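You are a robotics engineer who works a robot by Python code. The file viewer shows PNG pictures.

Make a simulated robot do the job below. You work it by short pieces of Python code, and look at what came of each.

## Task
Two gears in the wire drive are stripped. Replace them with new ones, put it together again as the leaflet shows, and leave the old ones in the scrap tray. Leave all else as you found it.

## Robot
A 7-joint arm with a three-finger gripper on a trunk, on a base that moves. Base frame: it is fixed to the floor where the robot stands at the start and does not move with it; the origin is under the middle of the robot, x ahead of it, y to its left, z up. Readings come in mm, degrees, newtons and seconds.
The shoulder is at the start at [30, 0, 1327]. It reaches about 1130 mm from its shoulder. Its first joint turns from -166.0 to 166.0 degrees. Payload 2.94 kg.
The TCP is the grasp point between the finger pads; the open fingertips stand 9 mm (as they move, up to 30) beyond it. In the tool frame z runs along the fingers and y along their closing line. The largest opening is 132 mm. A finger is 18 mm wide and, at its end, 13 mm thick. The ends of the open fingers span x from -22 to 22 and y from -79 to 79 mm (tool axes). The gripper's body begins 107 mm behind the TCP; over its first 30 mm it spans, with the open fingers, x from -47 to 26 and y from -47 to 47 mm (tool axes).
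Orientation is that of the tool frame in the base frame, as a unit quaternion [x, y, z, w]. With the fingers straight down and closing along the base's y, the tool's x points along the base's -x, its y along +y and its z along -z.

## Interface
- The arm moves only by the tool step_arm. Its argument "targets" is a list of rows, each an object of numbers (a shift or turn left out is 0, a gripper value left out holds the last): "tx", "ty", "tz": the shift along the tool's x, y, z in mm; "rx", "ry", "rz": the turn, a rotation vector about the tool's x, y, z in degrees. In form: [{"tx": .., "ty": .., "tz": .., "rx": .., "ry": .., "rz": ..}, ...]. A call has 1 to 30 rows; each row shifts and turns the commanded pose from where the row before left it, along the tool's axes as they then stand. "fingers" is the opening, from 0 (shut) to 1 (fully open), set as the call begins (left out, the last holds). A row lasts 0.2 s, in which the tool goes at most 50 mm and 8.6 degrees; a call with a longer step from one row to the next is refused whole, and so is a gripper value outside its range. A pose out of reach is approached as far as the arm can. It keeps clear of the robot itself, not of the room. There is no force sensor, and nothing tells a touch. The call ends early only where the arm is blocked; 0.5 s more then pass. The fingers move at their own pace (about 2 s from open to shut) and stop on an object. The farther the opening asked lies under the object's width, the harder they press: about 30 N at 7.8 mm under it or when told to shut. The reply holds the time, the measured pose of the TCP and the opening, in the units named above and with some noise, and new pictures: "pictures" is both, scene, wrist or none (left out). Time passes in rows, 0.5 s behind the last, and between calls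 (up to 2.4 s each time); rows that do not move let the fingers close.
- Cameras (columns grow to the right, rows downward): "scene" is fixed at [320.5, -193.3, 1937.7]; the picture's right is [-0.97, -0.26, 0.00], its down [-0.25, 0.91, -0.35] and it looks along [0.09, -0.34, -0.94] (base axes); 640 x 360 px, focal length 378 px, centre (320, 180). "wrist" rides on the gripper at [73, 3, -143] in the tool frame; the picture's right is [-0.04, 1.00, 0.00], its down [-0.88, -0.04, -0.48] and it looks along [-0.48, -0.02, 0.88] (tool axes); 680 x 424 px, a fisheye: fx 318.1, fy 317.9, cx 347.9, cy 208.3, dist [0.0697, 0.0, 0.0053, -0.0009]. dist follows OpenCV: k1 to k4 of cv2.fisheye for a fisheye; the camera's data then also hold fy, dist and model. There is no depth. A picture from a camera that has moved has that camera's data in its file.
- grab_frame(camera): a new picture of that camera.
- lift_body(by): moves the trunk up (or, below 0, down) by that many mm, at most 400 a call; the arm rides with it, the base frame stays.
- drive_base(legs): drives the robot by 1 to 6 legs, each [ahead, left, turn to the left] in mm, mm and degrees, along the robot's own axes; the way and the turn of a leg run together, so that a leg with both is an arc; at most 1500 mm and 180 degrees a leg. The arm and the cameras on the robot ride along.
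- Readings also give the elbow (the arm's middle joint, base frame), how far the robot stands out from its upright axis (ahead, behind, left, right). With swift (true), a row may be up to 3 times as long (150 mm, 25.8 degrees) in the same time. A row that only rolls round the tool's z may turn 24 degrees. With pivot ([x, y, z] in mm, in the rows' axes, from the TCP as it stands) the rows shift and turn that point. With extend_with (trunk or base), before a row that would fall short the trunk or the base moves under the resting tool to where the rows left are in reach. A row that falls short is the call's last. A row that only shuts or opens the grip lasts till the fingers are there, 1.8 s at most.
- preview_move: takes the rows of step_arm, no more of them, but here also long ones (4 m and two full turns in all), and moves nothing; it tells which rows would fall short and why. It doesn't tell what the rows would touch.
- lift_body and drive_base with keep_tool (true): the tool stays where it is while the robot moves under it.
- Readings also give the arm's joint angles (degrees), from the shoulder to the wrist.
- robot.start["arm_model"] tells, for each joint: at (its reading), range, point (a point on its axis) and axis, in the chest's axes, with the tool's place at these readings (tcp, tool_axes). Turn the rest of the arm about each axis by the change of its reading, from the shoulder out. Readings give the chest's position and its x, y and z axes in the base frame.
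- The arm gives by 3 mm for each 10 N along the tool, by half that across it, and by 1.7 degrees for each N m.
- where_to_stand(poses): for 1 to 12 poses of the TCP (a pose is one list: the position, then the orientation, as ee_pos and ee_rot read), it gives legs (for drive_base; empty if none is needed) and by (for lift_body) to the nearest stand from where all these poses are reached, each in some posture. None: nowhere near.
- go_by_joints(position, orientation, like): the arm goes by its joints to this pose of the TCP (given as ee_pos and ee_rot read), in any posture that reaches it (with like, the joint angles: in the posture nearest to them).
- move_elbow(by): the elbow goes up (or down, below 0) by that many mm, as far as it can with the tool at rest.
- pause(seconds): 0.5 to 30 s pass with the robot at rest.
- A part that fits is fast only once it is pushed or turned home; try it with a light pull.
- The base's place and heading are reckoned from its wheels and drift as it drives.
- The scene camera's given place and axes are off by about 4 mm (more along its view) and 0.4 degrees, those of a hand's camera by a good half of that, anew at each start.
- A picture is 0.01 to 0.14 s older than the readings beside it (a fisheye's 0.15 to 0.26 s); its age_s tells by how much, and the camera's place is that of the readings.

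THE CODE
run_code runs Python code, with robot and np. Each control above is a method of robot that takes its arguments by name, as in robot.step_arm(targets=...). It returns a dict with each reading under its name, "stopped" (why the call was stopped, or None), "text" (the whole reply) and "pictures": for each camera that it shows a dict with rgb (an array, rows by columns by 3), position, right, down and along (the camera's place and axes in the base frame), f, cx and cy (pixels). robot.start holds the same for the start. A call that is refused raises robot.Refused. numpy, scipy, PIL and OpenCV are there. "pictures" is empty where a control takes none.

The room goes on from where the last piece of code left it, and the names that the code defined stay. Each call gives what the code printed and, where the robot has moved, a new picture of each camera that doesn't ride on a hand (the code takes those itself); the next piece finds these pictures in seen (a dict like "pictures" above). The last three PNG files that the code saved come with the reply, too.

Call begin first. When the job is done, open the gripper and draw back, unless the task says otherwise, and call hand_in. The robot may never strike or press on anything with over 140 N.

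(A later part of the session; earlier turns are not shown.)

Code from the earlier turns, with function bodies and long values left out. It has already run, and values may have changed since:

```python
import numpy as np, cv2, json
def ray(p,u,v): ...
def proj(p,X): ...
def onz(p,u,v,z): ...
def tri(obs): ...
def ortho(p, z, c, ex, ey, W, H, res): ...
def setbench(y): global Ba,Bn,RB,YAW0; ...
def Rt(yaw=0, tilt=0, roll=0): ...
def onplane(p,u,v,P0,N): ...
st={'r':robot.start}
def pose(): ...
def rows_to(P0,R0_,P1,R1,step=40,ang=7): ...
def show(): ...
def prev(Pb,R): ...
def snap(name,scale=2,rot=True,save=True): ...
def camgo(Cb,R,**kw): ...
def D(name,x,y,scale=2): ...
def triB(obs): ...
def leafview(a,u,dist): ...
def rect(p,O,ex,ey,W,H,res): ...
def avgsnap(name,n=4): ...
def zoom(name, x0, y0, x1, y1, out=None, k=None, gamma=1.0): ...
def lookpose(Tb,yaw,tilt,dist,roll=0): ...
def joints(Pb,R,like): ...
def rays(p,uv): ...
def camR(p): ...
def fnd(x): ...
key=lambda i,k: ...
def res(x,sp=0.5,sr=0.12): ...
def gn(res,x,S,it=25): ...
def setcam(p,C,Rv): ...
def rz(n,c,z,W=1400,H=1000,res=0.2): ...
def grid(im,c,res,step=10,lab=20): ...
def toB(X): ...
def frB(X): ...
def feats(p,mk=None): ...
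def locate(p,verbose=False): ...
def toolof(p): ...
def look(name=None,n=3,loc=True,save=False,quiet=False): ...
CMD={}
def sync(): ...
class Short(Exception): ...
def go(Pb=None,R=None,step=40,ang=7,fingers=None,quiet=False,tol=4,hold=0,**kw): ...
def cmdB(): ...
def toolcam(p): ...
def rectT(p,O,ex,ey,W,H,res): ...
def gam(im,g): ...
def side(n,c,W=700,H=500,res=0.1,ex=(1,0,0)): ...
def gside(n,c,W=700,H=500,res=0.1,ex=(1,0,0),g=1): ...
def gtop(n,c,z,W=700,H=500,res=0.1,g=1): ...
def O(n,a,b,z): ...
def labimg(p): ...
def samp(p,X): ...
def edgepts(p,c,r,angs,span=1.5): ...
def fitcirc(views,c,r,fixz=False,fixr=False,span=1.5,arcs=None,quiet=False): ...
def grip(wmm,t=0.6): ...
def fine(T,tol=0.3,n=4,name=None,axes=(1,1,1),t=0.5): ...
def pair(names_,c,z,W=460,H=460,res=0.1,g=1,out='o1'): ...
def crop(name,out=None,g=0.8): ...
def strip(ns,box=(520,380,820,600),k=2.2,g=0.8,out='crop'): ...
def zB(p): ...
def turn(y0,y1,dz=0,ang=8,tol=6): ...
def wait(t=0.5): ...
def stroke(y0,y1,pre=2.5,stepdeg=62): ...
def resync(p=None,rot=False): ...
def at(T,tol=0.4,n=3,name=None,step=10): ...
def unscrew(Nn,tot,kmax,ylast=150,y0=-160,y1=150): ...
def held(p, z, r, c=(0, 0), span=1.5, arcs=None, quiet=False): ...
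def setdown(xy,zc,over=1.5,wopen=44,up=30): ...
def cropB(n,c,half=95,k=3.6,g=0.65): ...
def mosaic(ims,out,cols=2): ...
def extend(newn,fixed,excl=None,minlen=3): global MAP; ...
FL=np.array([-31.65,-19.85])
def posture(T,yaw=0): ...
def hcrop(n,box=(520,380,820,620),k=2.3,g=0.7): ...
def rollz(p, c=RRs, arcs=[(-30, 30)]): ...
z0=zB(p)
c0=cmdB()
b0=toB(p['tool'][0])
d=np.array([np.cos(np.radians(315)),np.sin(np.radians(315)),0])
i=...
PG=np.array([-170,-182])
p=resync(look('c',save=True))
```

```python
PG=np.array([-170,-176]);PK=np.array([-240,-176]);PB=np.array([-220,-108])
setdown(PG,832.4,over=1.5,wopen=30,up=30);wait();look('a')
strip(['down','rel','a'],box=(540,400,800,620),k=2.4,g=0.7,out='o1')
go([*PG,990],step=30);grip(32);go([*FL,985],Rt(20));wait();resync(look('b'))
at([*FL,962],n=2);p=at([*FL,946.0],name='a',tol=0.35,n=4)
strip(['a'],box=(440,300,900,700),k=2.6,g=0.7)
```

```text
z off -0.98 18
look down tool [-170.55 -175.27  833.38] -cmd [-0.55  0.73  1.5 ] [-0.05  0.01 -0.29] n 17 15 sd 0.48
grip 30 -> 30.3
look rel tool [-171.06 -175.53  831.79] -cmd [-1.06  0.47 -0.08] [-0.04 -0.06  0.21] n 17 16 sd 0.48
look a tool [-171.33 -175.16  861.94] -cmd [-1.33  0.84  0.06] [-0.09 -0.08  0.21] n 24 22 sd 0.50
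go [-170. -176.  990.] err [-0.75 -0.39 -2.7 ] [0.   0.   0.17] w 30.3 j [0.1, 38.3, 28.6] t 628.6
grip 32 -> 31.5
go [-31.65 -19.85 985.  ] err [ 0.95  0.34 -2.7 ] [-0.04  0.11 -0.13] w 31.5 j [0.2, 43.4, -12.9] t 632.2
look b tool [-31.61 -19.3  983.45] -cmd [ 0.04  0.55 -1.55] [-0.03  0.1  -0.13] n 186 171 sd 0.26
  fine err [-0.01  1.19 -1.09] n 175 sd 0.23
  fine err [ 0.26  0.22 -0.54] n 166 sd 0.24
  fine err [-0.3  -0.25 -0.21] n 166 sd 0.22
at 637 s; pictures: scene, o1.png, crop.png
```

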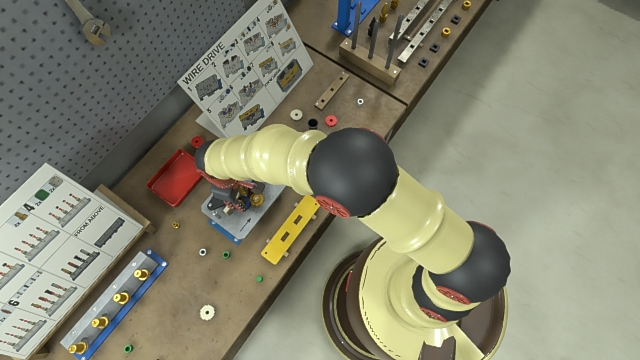

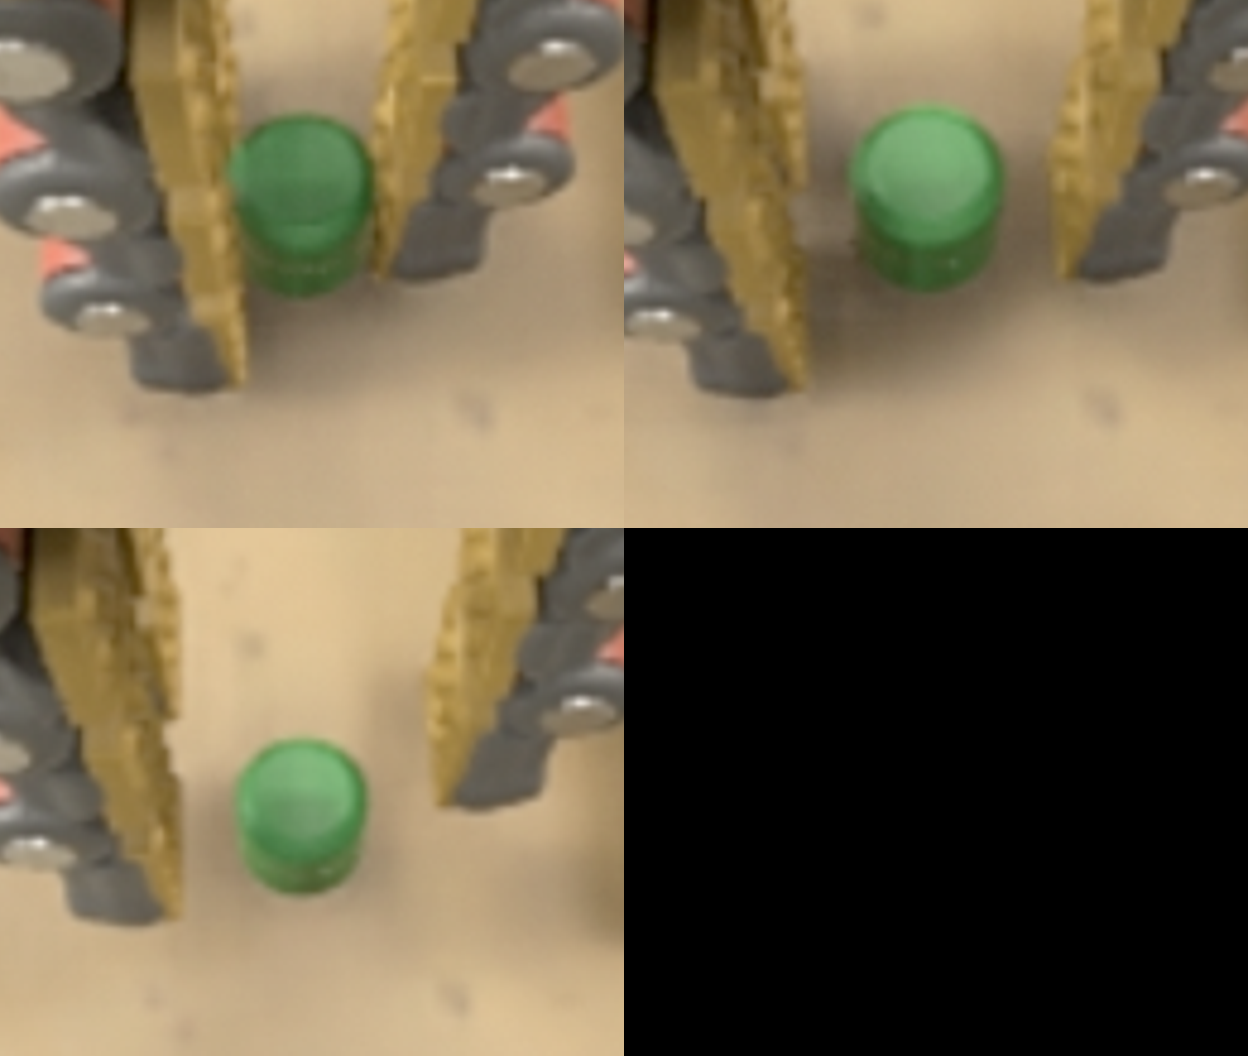

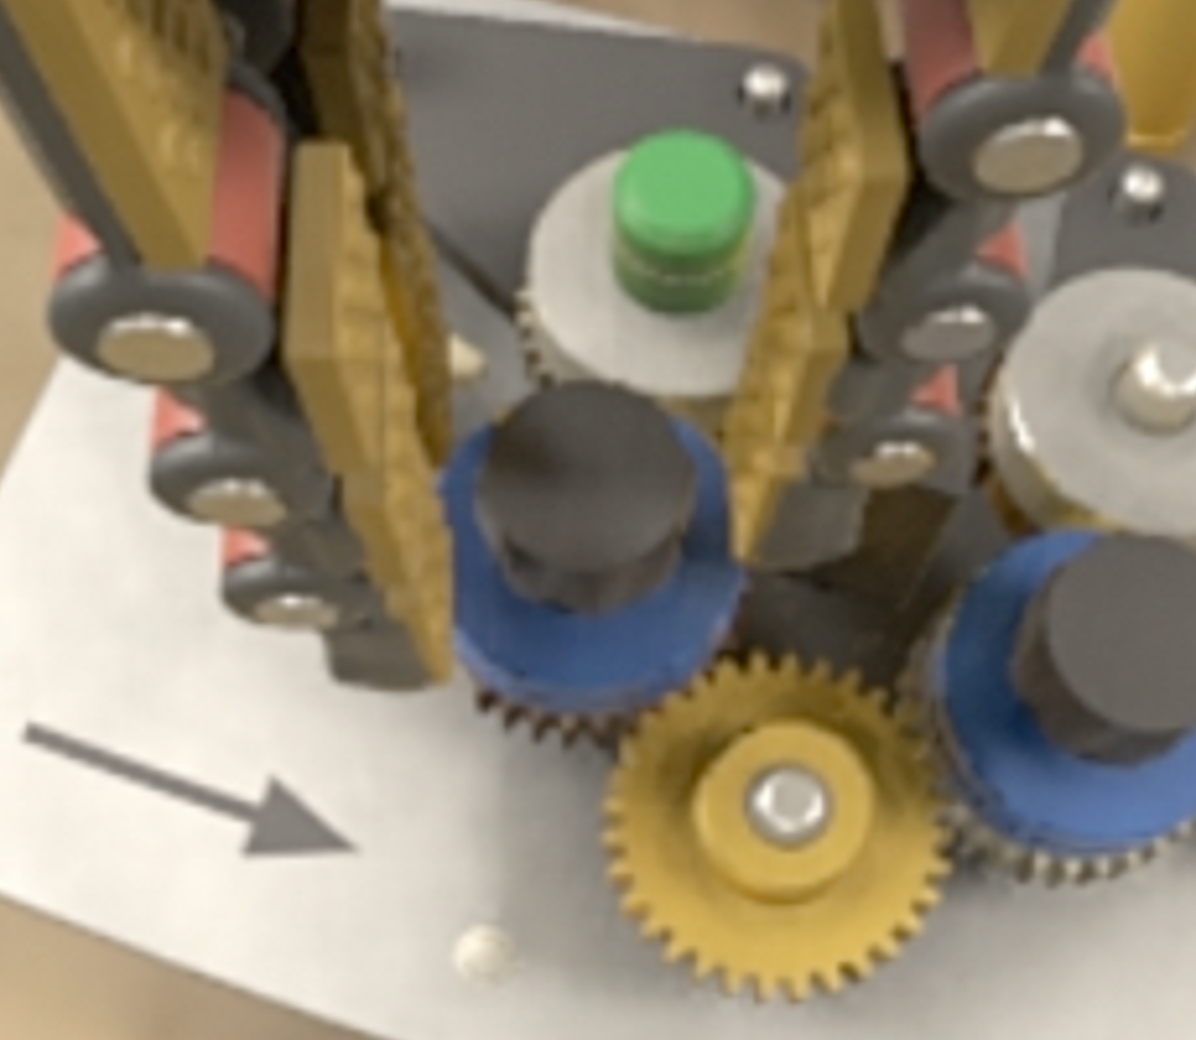

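```python
grip(12);p=look('g0');z0=zB(p);c0=cmdB();held(p,z0-925,11.5)
go(c0+[0,0,3],step=1,quiet=True);wait();p=look('g1');print('rise %.2f'%(zB(p)-z0))
go(c0+[0,0,1.5],step=1,quiet=True)
for y in (35,50,65,80):
    go(None,Rt(y),ang=4,quiet=True);wait();p=look('y%d'%y,n=2);print(y,'rise %.2f'%(zB(p)-z0),st['r']['width'])
strip(['g0','y35','y50','y80'],box=(520,380,820,620),k=2.3,g=0.55)
```

```text
grip 12 -> 23.7
look g0 tool [-31.79 -19.77 945.61] -cmd [-0.44 -0.17 -0.61] [-0.13  0.08 -0.21] n 176 161 sd 0.23
held x -0.07 y -0.04 r 11.45
look g1 tool [-31.73 -19.84 945.63] -cmd [-0.37 -0.24 -3.58] [-0.11  0.12 -0.23] n 181 165 sd 0.23
rise 0.03
look y35 tool [-31.66 -19.75 945.72] -cmd [-0.31 -0.15 -1.99] [-0.26  0.19 -0.14] n 181 164 sd 0.24
35 rise 0.11 23.7
look y50 tool [-31.72 -19.68 945.76] -cmd [-0.36 -0.08 -1.95] [-0.19  0.01 -0.19] n 112 100 sd 0.33
50 rise 0.16 23.7
look y65 tool [-31.79 -19.93 945.85] -cmd [-0.44 -0.33 -1.86] [-0.03  0.11 -0.16] n 72 56 sd 0.42
65 rise 0.25 23.7
look y80 tool [-31.67 -19.87 946.66] -cmd [-0.31 -0.27 -1.05] [-0.12  0.1  -0.07] n 42 24 sd 0.48
80 rise 1.05 23.7
at 647 s; pictures: scene, crop.png
```

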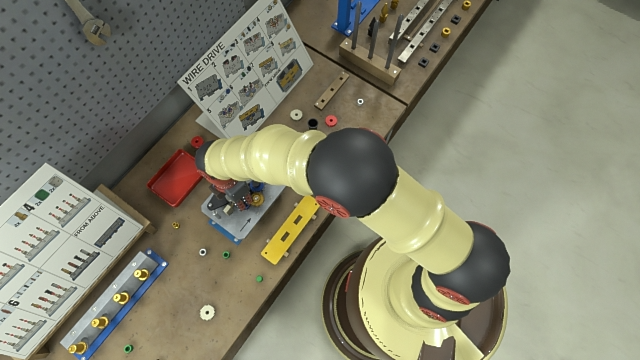

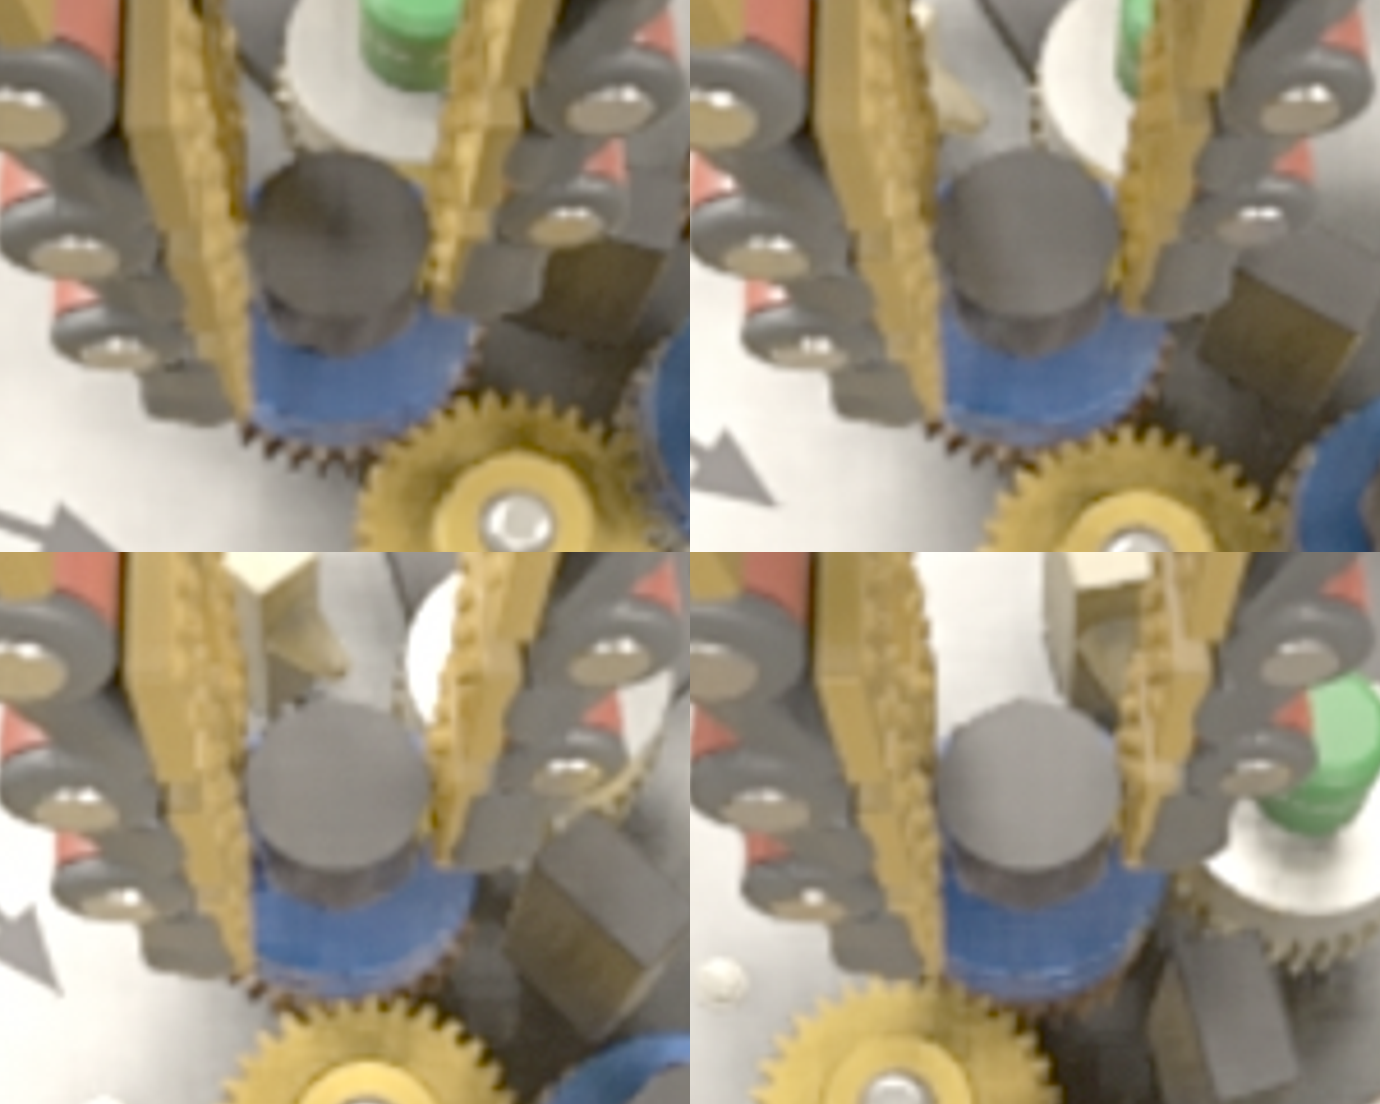

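```python
go(c0+[0,0,4],step=1,quiet=True);wait();p=look('g1');print('rise %.2f'%(zB(p)-z0),st['r']['ee_pos'][2])
```

```text
look g1 tool [-31.67 -19.82 946.35] -cmd [-0.32 -0.22 -3.86] [-0.04  0.1  -0.12] n 47 27 sd 0.47
rise 0.74 944.9
at 649 s; pictures: scene
```

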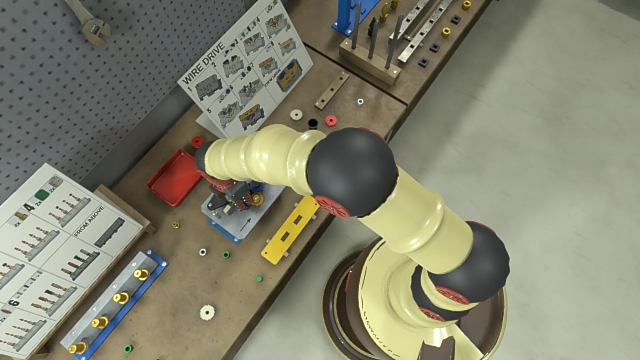

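```python
go(c0+[0,0,2.8],step=1,quiet=True)
for y in (95,110,125,145,165):
    go(None,Rt(y),ang=5,quiet=True);wait();p=look('y%d'%y,n=2);print(y,'rise %.2f'%(zB(p)-z0),st['r']['width'])
    if zB(p)-z0>2.2:break
strip(['y80','y%d'%y],box=(520,380,820,620),k=2.3,g=0.55)
```

```text
look y95 tool [-31.7  -19.79 945.9 ] -cmd [-0.35 -0.19 -3.12] [-0.17  0.13 -0.37] n 52 37 sd 0.47
95 rise 0.29 23.7
look y110 tool [-31.57 -20.   945.73] -cmd [-0.22 -0.4  -3.29] [-0.05  0.26 -0.04] n 37 25 sd 0.53
110 rise 0.12 23.7
look y125 tool [-31.4  -19.83 945.86] -cmd [-0.04 -0.23 -3.16] [-0.02  0.32 -0.24] n 74 61 sd 0.37
125 rise 0.25 23.7
look y145 tool [-31.43 -19.74 945.85] -cmd [-0.08 -0.14 -3.16] [-0.14  0.26 -0.11] n 43 32 sd 0.42
145 rise 0.25 23.7
look y165 tool [-31.52 -19.58 946.03] -cmd [-0.17  0.02 -2.99] [-0.23  0.13 -0.44] n 60 48 sd 0.38
165 rise 0.42 23.7
at 657 s; pictures: scene, crop.png
```

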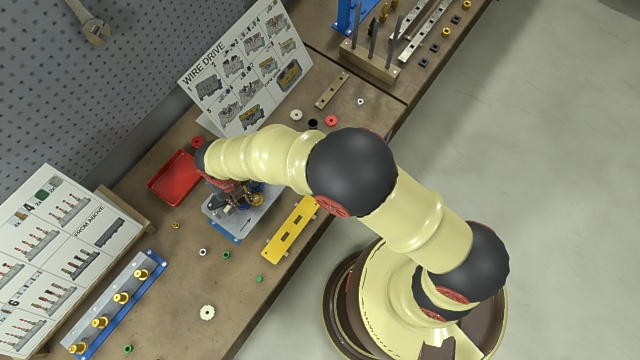

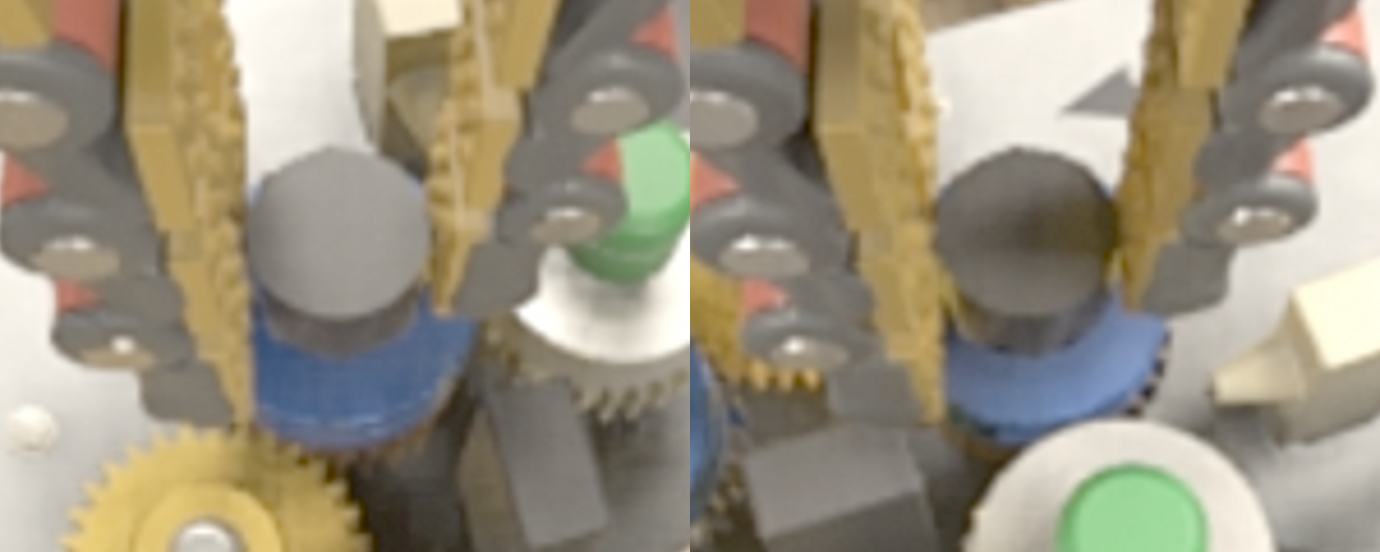

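```python
def stroke2(y0,y1,wg,pre=2.5,stepdeg=48,pitch=1.0):
    grip(wg);p=look('s0',n=1,quiet=True);z0=zB(p);c0=cmdB()
    go(c0+[0,0,pre],step=2,quiet=True,tol=7)
    ys=np.linspace(y0,y1,int(round(abs(y1-y0)/stepdeg))+1)
    for a,b in zip(ys[:-1],ys[1:]):
        turn(a,b,pitch*(b-a)/360,tol=7);wait();p=look('s1',n=2,quiet=True)
        rise=zB(p)-z0
        print('  yaw %.0f'%b,'rise %.2f'%rise,toB(p['tool'][0]),'w',st['r']['width'],p.get('nin'))
        if rise>pitch*(b-y0)/360+1.4: return True,b,z0
    go(cmdB()-[0,0,pre],step=2,quiet=True,tol=7)
    return False,y1,z0
go(c0+[0,0,0.3],step=1,quiet=True)
tot=145;yl=165
for k in range(3):
    grip(30);go(cmdB()+[0,0,13],step=7,quiet=True);turn(yl,-20,ang=8.5);yl=170
    at([*FL,958],n=1);at([*FL,946.0+tot/360],tol=0.4,n=3)
    free,y,z0=stroke2(-20,170,12);tot+=y+20;print('total',tot,free)
    if free:break
strip(['s0','s1'],box=(520,380,820,620),k=2.3,g=0.55)
```

```text
grip 30 -> 29.5
  fine err [0.7  0.11 0.11] n 86 sd 0.26
  fine err [-0.43  0.16 -0.57] n 81 sd 0.27
  fine err [-0.33 -0.11  0.06] n 71 sd 0.28
grip 12 -> 23.4
  yaw 28 rise 0.13 [-31.51 -20.02 945.77] w 23.4 197
  yaw 75 rise 0.36 [-31.51 -19.72 945.99] w 23.4 37
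  yaw 122 rise 0.22 [-31.11 -19.74 945.85] w 23.4 64
  yaw 170 rise 0.57 [-31.15 -19.52 946.21] w 23.4 52
total 335 False
grip 30 -> 29.7
  fine err [ 0.63 -0.32  1.  ] n 84 sd 0.28
  fine err [-0.47  0.57 -0.81] n 82 sd 0.27
  fine err [-0.08 -0.58  0.85] n 71 sd 0.27
  fine err [-0.08  0.5  -0.39] n 72 sd 0.27
grip 12 -> 23.4
  yaw 28 rise 0.02 [-31.23 -20.05 947.78] w 23.4 204
  yaw 75 rise 0.57 [-31.33 -19.42 948.32] w 23.4 36
  yaw 122 rise 0.30 [-31.32 -19.64 948.05] w 23.4 54
  yaw 170 rise 0.48 [-31.78 -19.52 948.23] w 23.4 47
total 525 False
grip 30 -> 29.6
  fine err [0.17 0.28 0.33] n 81 sd 0.27
  fine err [ 0.67 -0.54  0.09] n 82 sd 0.27
  fine err [-0.2   0.13 -0.28] n 79 sd 0.27
grip 12 -> 23.8
  yaw 28 rise 0.03 [-31.12 -20.2  947.15] w 23.8 192
  yaw 75 rise 0.84 [-31.04 -19.69 947.96] w 23.8 42
  yaw 122 rise 0.22 [-31.2  -19.46 947.34] w 23.8 61
  yaw 170 rise 0.55 [-31.61 -19.39 947.67] w 23.8 47
total 715 False
at 725 s; pictures: scene, crop.png
```

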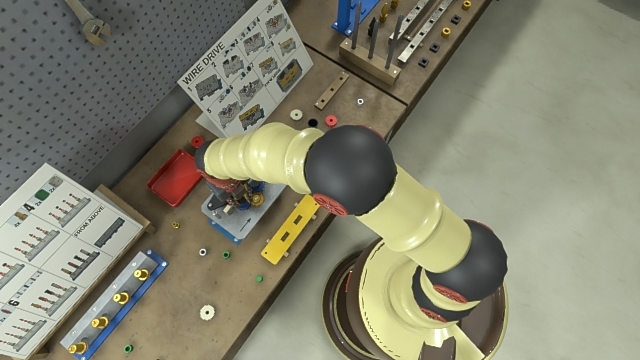

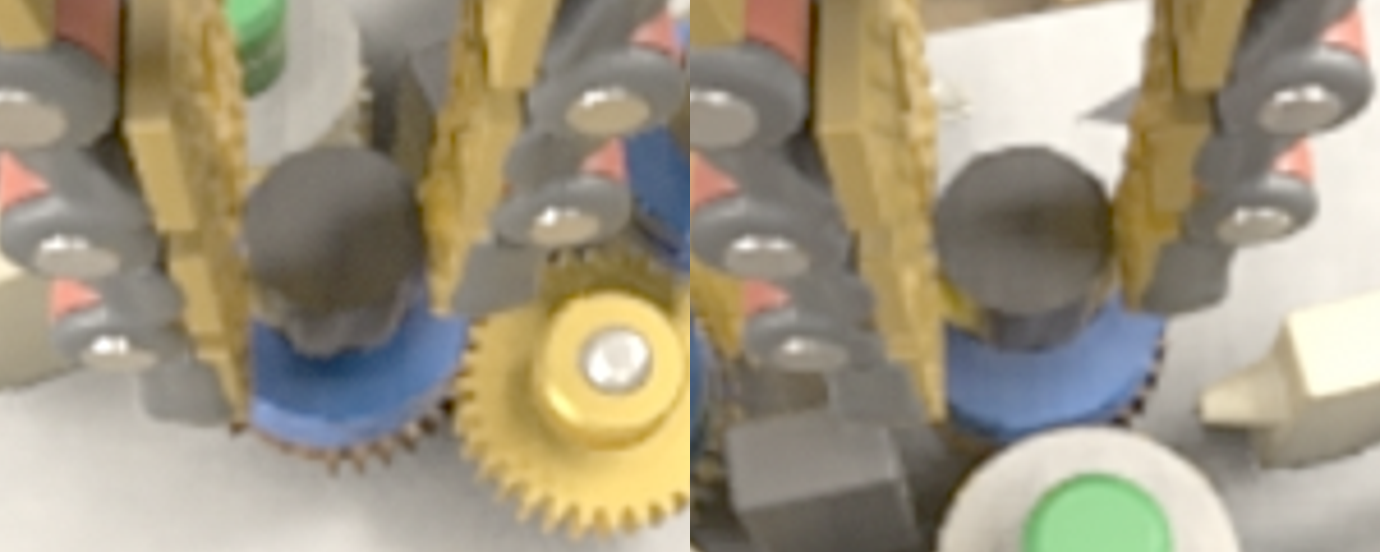

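```python
for k in range(4):
    grip(30);go(cmdB()+[0,0,13],step=7,quiet=True);turn(yl,-20,ang=8.5);yl=170
    at([*FL,960],n=1);at([*FL,945.5+tot/360],tol=0.4,n=3)
    tprev=tot
    free,y,z0=stroke2(-20,170,12);tot+=y+20;print('total',tot,free)
    if free:break
strip(['s0','s1'],box=(520,380,820,620),k=2.3,g=0.55)
```

```text
grip 30 -> 29.5
  fine err [-0.09 -0.13  0.69] n 86 sd 0.28
  fine err [ 0.15 -0.   -0.13] n 82 sd 0.26
grip 12 -> 23.7
  yaw 28 rise 0.16 [-31.86 -19.71 948.03] w 23.7 200
  yaw 75 rise 0.58 [-32.01 -19.92 948.45] w 23.7 45
  yaw 122 rise 0.35 [-31.56 -20.15 948.23] w 23.7 60
  yaw 170 rise 0.62 [-31.17 -20.17 948.49] w 23.7 50
total 905 False
grip 30 -> 30.0
  fine err [-0.41  0.08  0.55] n 87 sd 0.27
  fine err [-0.3   0.04  0.68] n 80 sd 0.27
  fine err [0.41 0.54 0.24] n 77 sd 0.26
  fine err [ 0.2   0.28 -0.17] n 82 sd 0.26
grip 12 -> 23.4
  yaw 28 rise 0.06 [-31.43 -19.53 948.86] w 23.4 206
  yaw 75 rise 0.76 [-31.62 -19.38 949.56] w 23.4 43
  yaw 122 rise 0.37 [-31.73 -19.65 949.17] w 23.4 60
  yaw 170 rise 2.06 [-31.52 -19.42 950.86] w 23.4 50
total 1095.0 True
at 769 s; pictures: scene, crop.png
```

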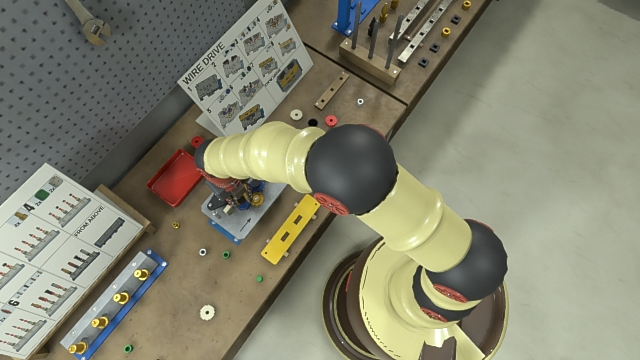

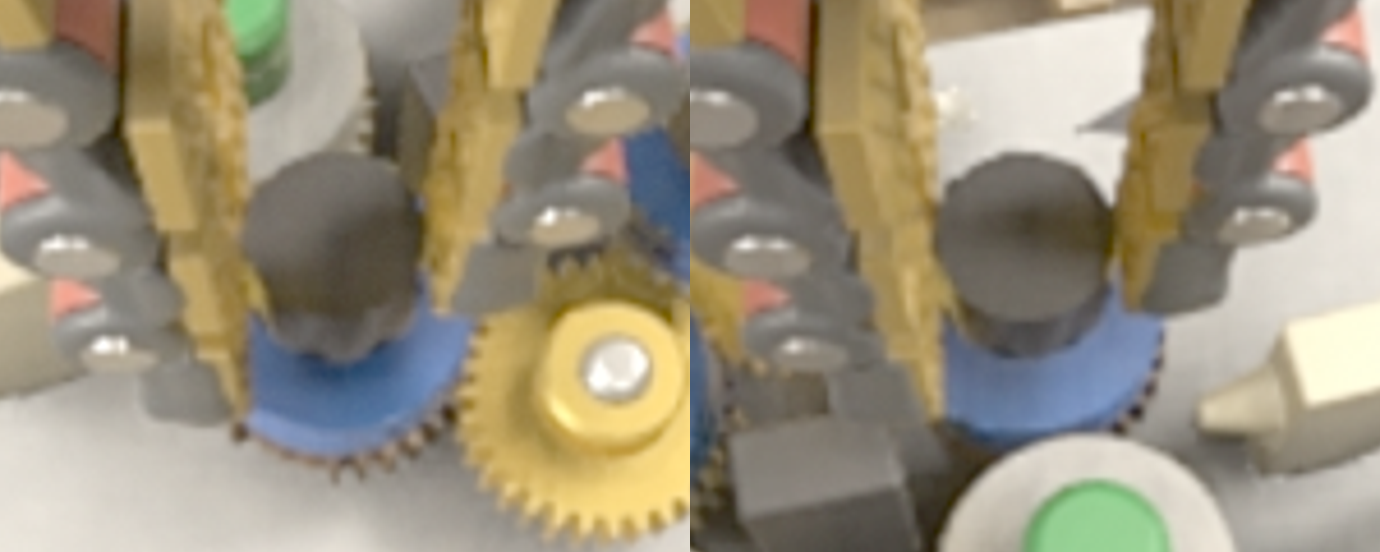

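```python
go(cmdB()+[0,0,28],step=4,quiet=True);go([-40,-50,995],Rt(85),quiet=True);go([-60,-70,995],Rt(0));wait();resync(look('a'))
go([*PK,995]);go([*PK,870],step=30);go([*PK,846],step=12);wait();p=resync(look('b'))
def touch(zmin,stepz=1.5,lagmax=1.6,verbose=True):
    wait();p=look(n=2,quiet=True);CMD['P']=p['tool'][0].copy();c=cmdB()
    while True:
        c=c-[0,0,stepz];go(c,step=1.5,quiet=True,tol=9);wait();p=look('down',n=2,quiet=True);lag=zB(p)-c[2]
        if verbose: print('  cmd %.1f z %.2f lag %.2f'%(c[2],zB(p),lag),toB(p['tool'][0])[:2],p.get('nin'))
        if lag>lagmax or c[2]<zmin: return p
p=touch(832);ZK=zB(p)
strip(['a','down'],box=(520,380,820,620),k=2.3,g=0.55)
```

```text
go [-60. -70. 995.] err [ 0.7   0.92 -1.6 ] [ 0.02 -0.11 -0.19] w 23.4 j [0.1, 40.9, 11.3] t 776.7
look a tool [-60.34 -69.34 994.28] -cmd [-0.34  0.66 -0.72] [ 0.01  0.   -0.05] n 180 164 sd 0.23
go [-240. -176.  995.] err [ 0.89  0.9  -1.1 ] [ 0.02 -0.11 -0.08] w 23.4 j [0.1, 39.7, 36.2] t 778.9
go [-240. -176.  870.] err [-0.51  1.22 -2.2 ] [ 0.    0.   -0.08] w 23.4 j [0.1, 25.4, 36.2] t 781.0
go [-240. -176.  846.] err [ 1.92  1.3  -1.2 ] [ 0.    0.   -0.08] w 23.4 j [0.0, 22.9, 36.1] t 781.9
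look b tool [-238.76 -174.51  846.17] -cmd [1.24 1.49 0.17] [ 0.06 -0.07  0.05] n 9 7 sd 0.62
  cmd 844.7 z 844.60 lag -0.14 [-239.07 -174.4 ] 5
  cmd 843.2 z 842.94 lag -0.30 [-239.22 -174.59] 6
  cmd 841.7 z 841.08 lag -0.66 [-239.03 -174.34] 6
  cmd 840.2 z 839.56 lag -0.68 [-239.62 -173.72] None
  cmd 838.7 z 839.92 lag 1.18 [-239.5  -174.12] 5
  cmd 837.2 z 839.71 lag 2.47 [-239.35 -174.22] 5
at 789 s; pictures: scene, crop.png
```

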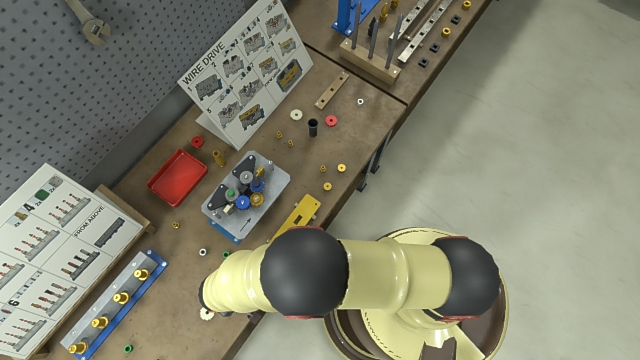

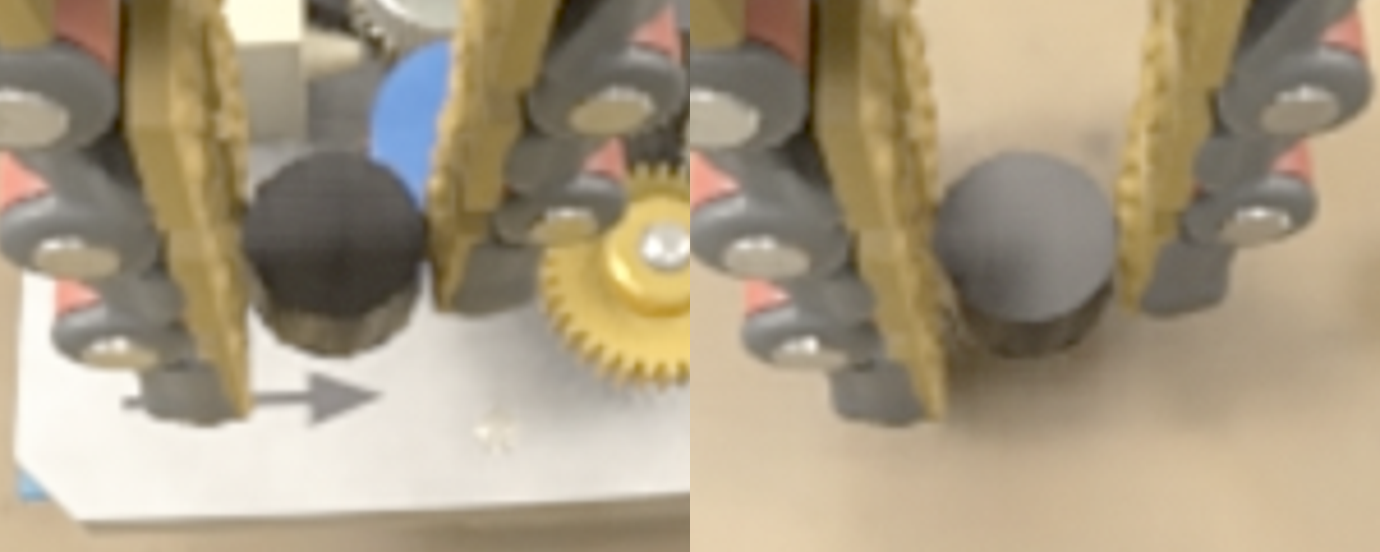

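```python
go(cmdB()+[0,0,1.5],step=1,quiet=True);grip(38);go(cmdB()+[0,0,30],step=8,quiet=True);wait();look('a')
PK=fitcirc(['a'],[-239.3,-174.2,818.5],11.5,fixz=True,span=2)[0][:2]
go([*PK,1000],step=30);grip(132);go([100,-60,1010]);go([400,-10,960]);wait();resync(look('s0',n=4,save=True))
go([440,20,925],Rt(0,-20));wait();resync(look('s1',n=4,save=True))
go([440,0,930],Rt(70,0));wait();resync(look('s2',n=4,save=True))
```

```text
grip 38 -> 37.9
look a tool [-239.52 -174.65  868.59] -cmd [-0.91 -0.22 -0.16] [ 0.05 -0.15 -0.  ] n 21 18 sd 0.54
circle [-239.98 -174.55  818.5 ] r 11.54 med 0.10 67
go [-239.98 -174.55 1000.  ] err [ 0.06 -1.5  -1.3 ] [ 0.13 -0.09 -0.08] w 37.9 j [-0.1, 40.1, 36.6] t 794.1
grip 132 -> 132.1
go [ 100.  -60. 1010.] err [ 0.57 -1.65 -1.1 ] [-0.13  0.09 -0.08] w 132.1 j [0.3, 42.8, -7.8] t 799.1
go [400. -10. 960.] err [ 4.12 -0.29 -1.8 ] [-0.02  0.11 -0.08] w 132.1 j [0.2, 49.1, -34.3] t 801.7
look s0 tool [400.25 -11.22 958.96] -cmd [ 0.25 -1.22 -1.04] [-0.06  0.16 -0.05] n 75 48 sd 0.52
go [440.  20. 925.] err [ 1.32  0.4  -3.7 ] [ 0.07  0.04 -0.18] w 132.1 j [-10.3, 75.6, -27.2] t 803.9
look s1 tool [438.58  20.82 923.06] -cmd [-1.42  0.82 -1.94] [ 0.08  0.2  -0.19] n 105 79 sd 0.48
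go [440.   0. 930.] err [ 2.66 -1.89  0.6 ] [-0.08  0.24 -0.07] w 132.1 j [0.3, 49.5, -106.8] t 807.8
look s2 tool [439.96  -2.58 932.84] -cmd [-0.04 -2.58  2.84] [-0.05  0.32  0.05] n 43 23 sd 0.65
at 808 s; pictures: scene, s0.png, s1.png, s2.png
```

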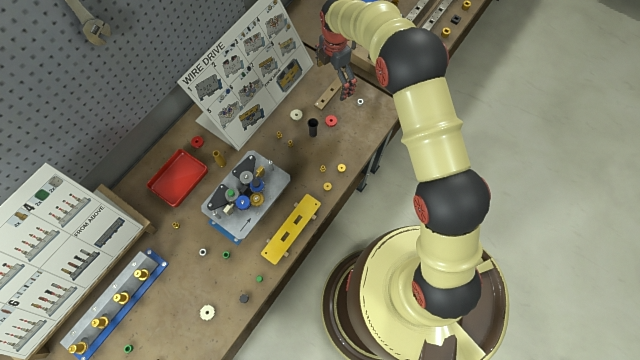

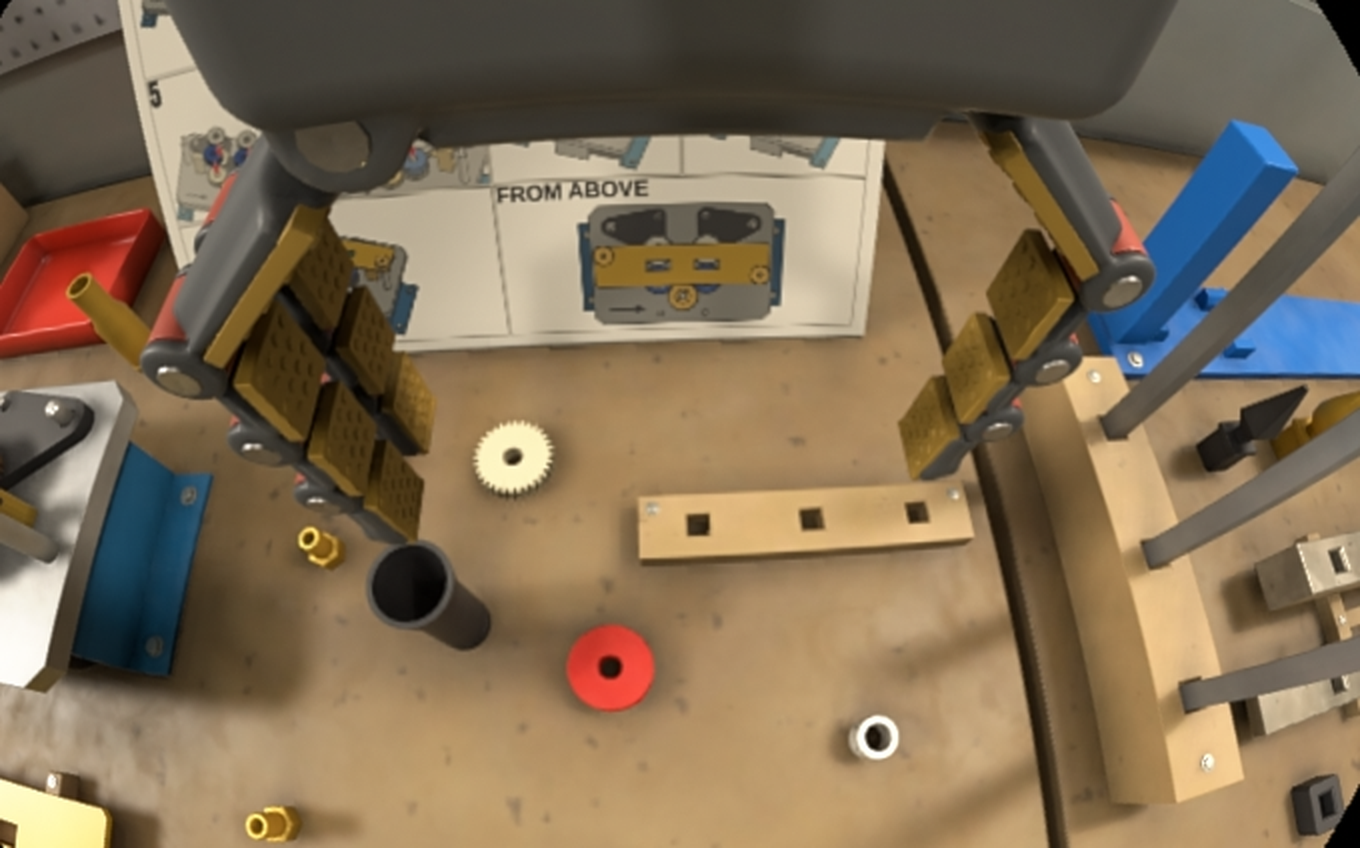

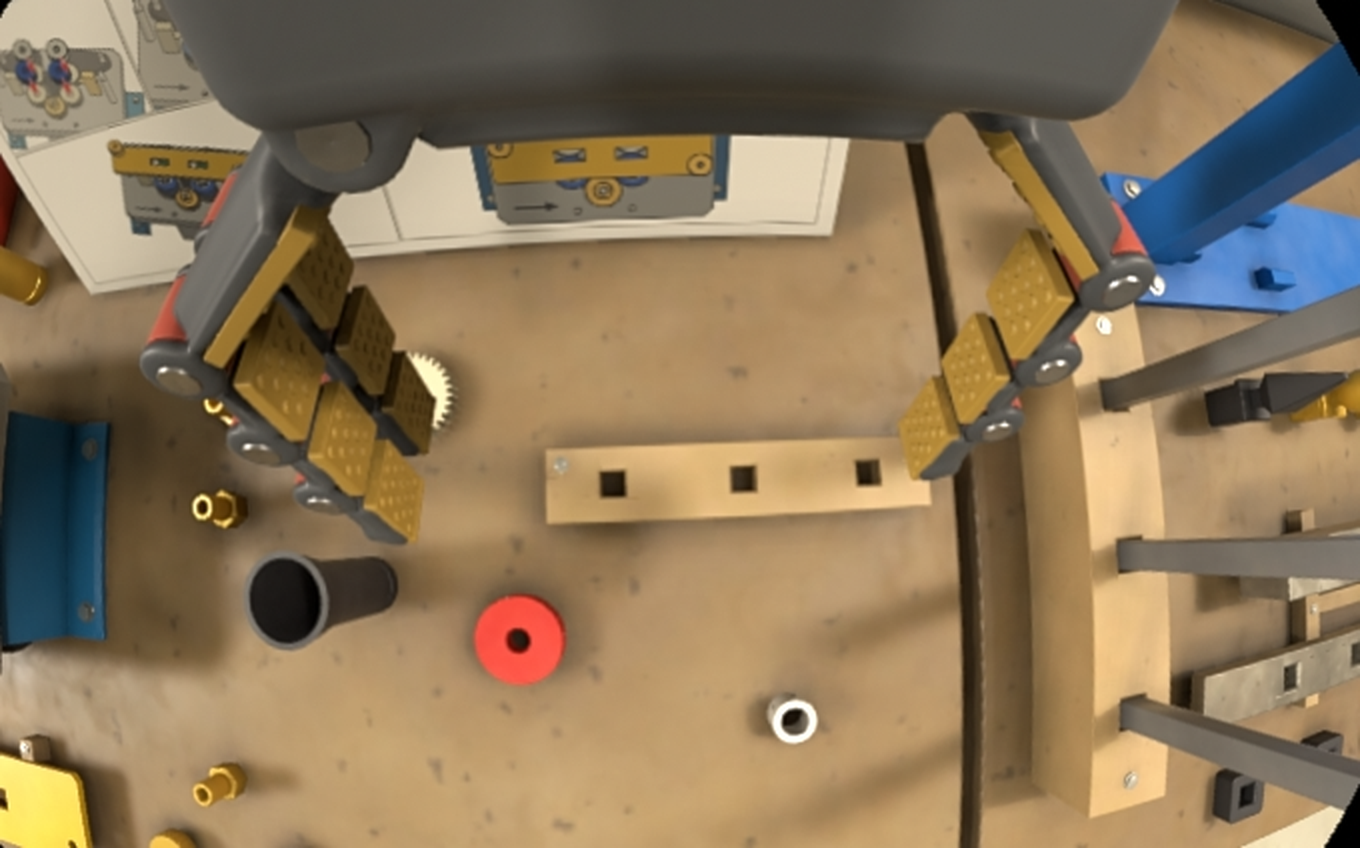

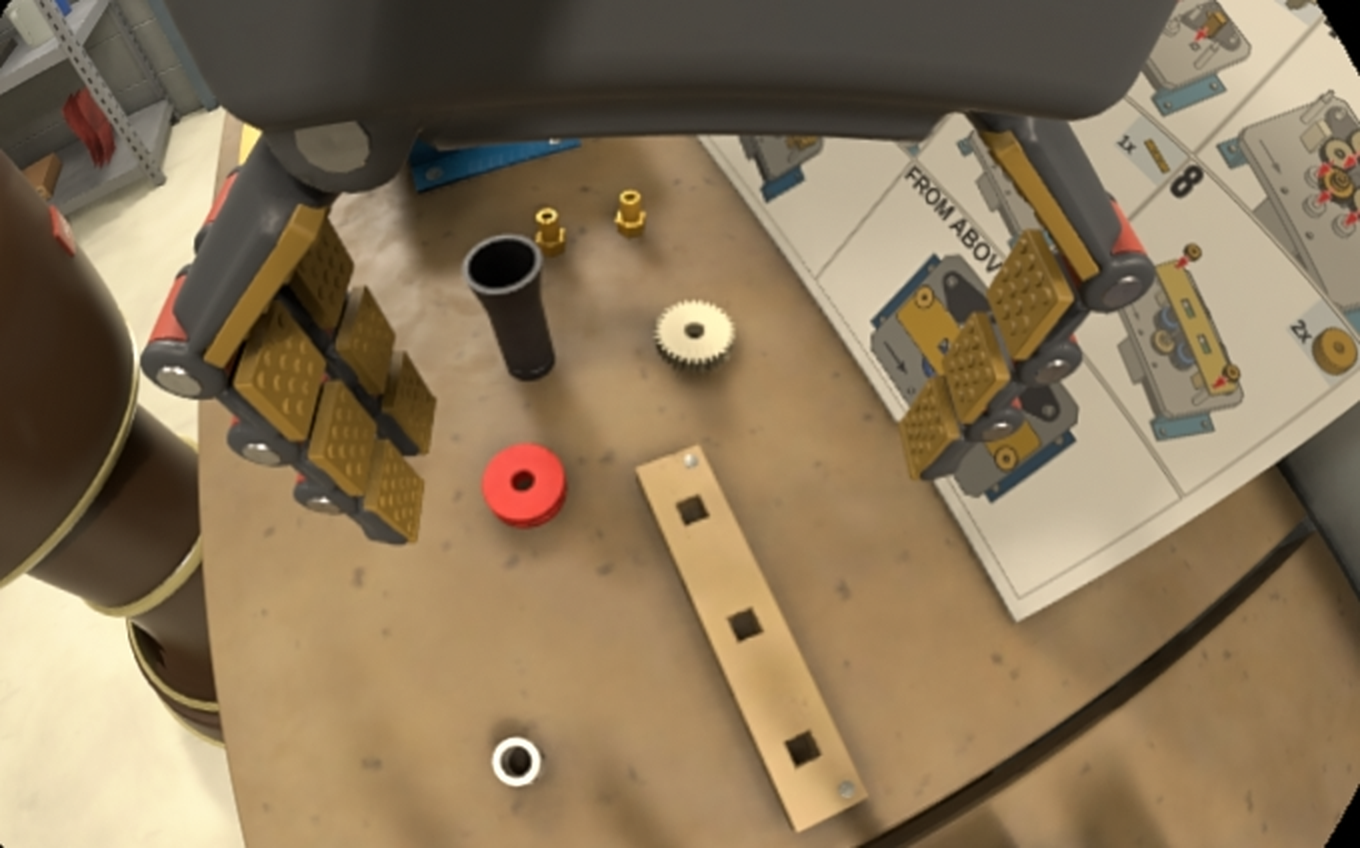

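```python
go([400,0,950],Rt(0,0));go([335,50,930],Rt(0,-20));wait();resync(look('s3',n=4))
go([400,10,940],Rt(-60,0));wait();resync(look('s4',n=4))
go([380,-10,1000],Rt(0,0));wait();resync(look('s5',n=4))
extend(['s0','s1','s2','s3','s4','s5'],['n0','n1','m0','m1','m2','c0','c1','q0','h1','k0'],excl=lambda b:(abs(b[0])<125 and abs(b[1])<70 and b[2]>884) or (np.hypot(b[0]-325,b[1]-60)<28) or (b[1]<-130 and b[0]<300))
mosaic([gtop(n,(460,20),813,1400,350,0.12) for n in ('s0','s1','s2','s4')],'o1',1)
pair(['s0','s3','s2','s4'],(323,60),810.8,W=520,H=520,out='o2')
```

```text
go [400.  -0. 950.] err [ 1.53  0.71 -1.5 ] [-0.15  0.2  -0.08] w 132.1 j [0.1, 49.0, -33.7] t 810.6
go [335.  50. 930.] err [-0.13  2.76 -0.9 ] [-0.25 -0.09  0.08] w 132.1 j [-8.2, 74.3, -19.9] t 811.7
look s3 tool [334.51  50.32 929.61] -cmd [-0.49  0.32 -0.39] [-0.06  0.09 -0.02] n 68 40 sd 0.46
go [400.  10. 940.] err [ 2.6   1.07 -1.8 ] [ 0.12  0.32 -0.34] w 132.1 j [0.5, 48.9, 26.7] t 814.5
look s4 tool [400.45   9.65 939.16] -cmd [ 0.45 -0.35 -0.84] [ 0.06  0.42 -0.13] n 93 63 sd 0.53
go [ 380.  -10. 1000.] err [1.83 2.01 0.5 ] [0.07 0.25 0.28] w 132.1 j [0.3, 51.8, -33.1] t 817.3
look s5 tool [ 380.11   -8.63 1000.62] -cmd [0.11 1.37 0.62] [0.1  0.2  0.11] n 105 70 sd 0.50
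tracks 279 med px 0.1799011758382533
[[ 0.02  0.02 -0.01  0.07 -0.17  0.02]
 [ 0.01 -0.02 -0.01  0.09  0.14  0.07]
 [ 0.05 -0.04  0.04 -0.02 -0.04 -0.13]
 [-0.03 -0.01  0.02 -0.38 -0.07  0.4 ]
 [-0.03 -0.03 -0.01 -0.15  0.09  0.23]
 [ 0.   -0.02 -0.02 -0.01  0.03  0.18]]
added 161 970
at 818 s; pictures: scene, o1.png, o2.png
```

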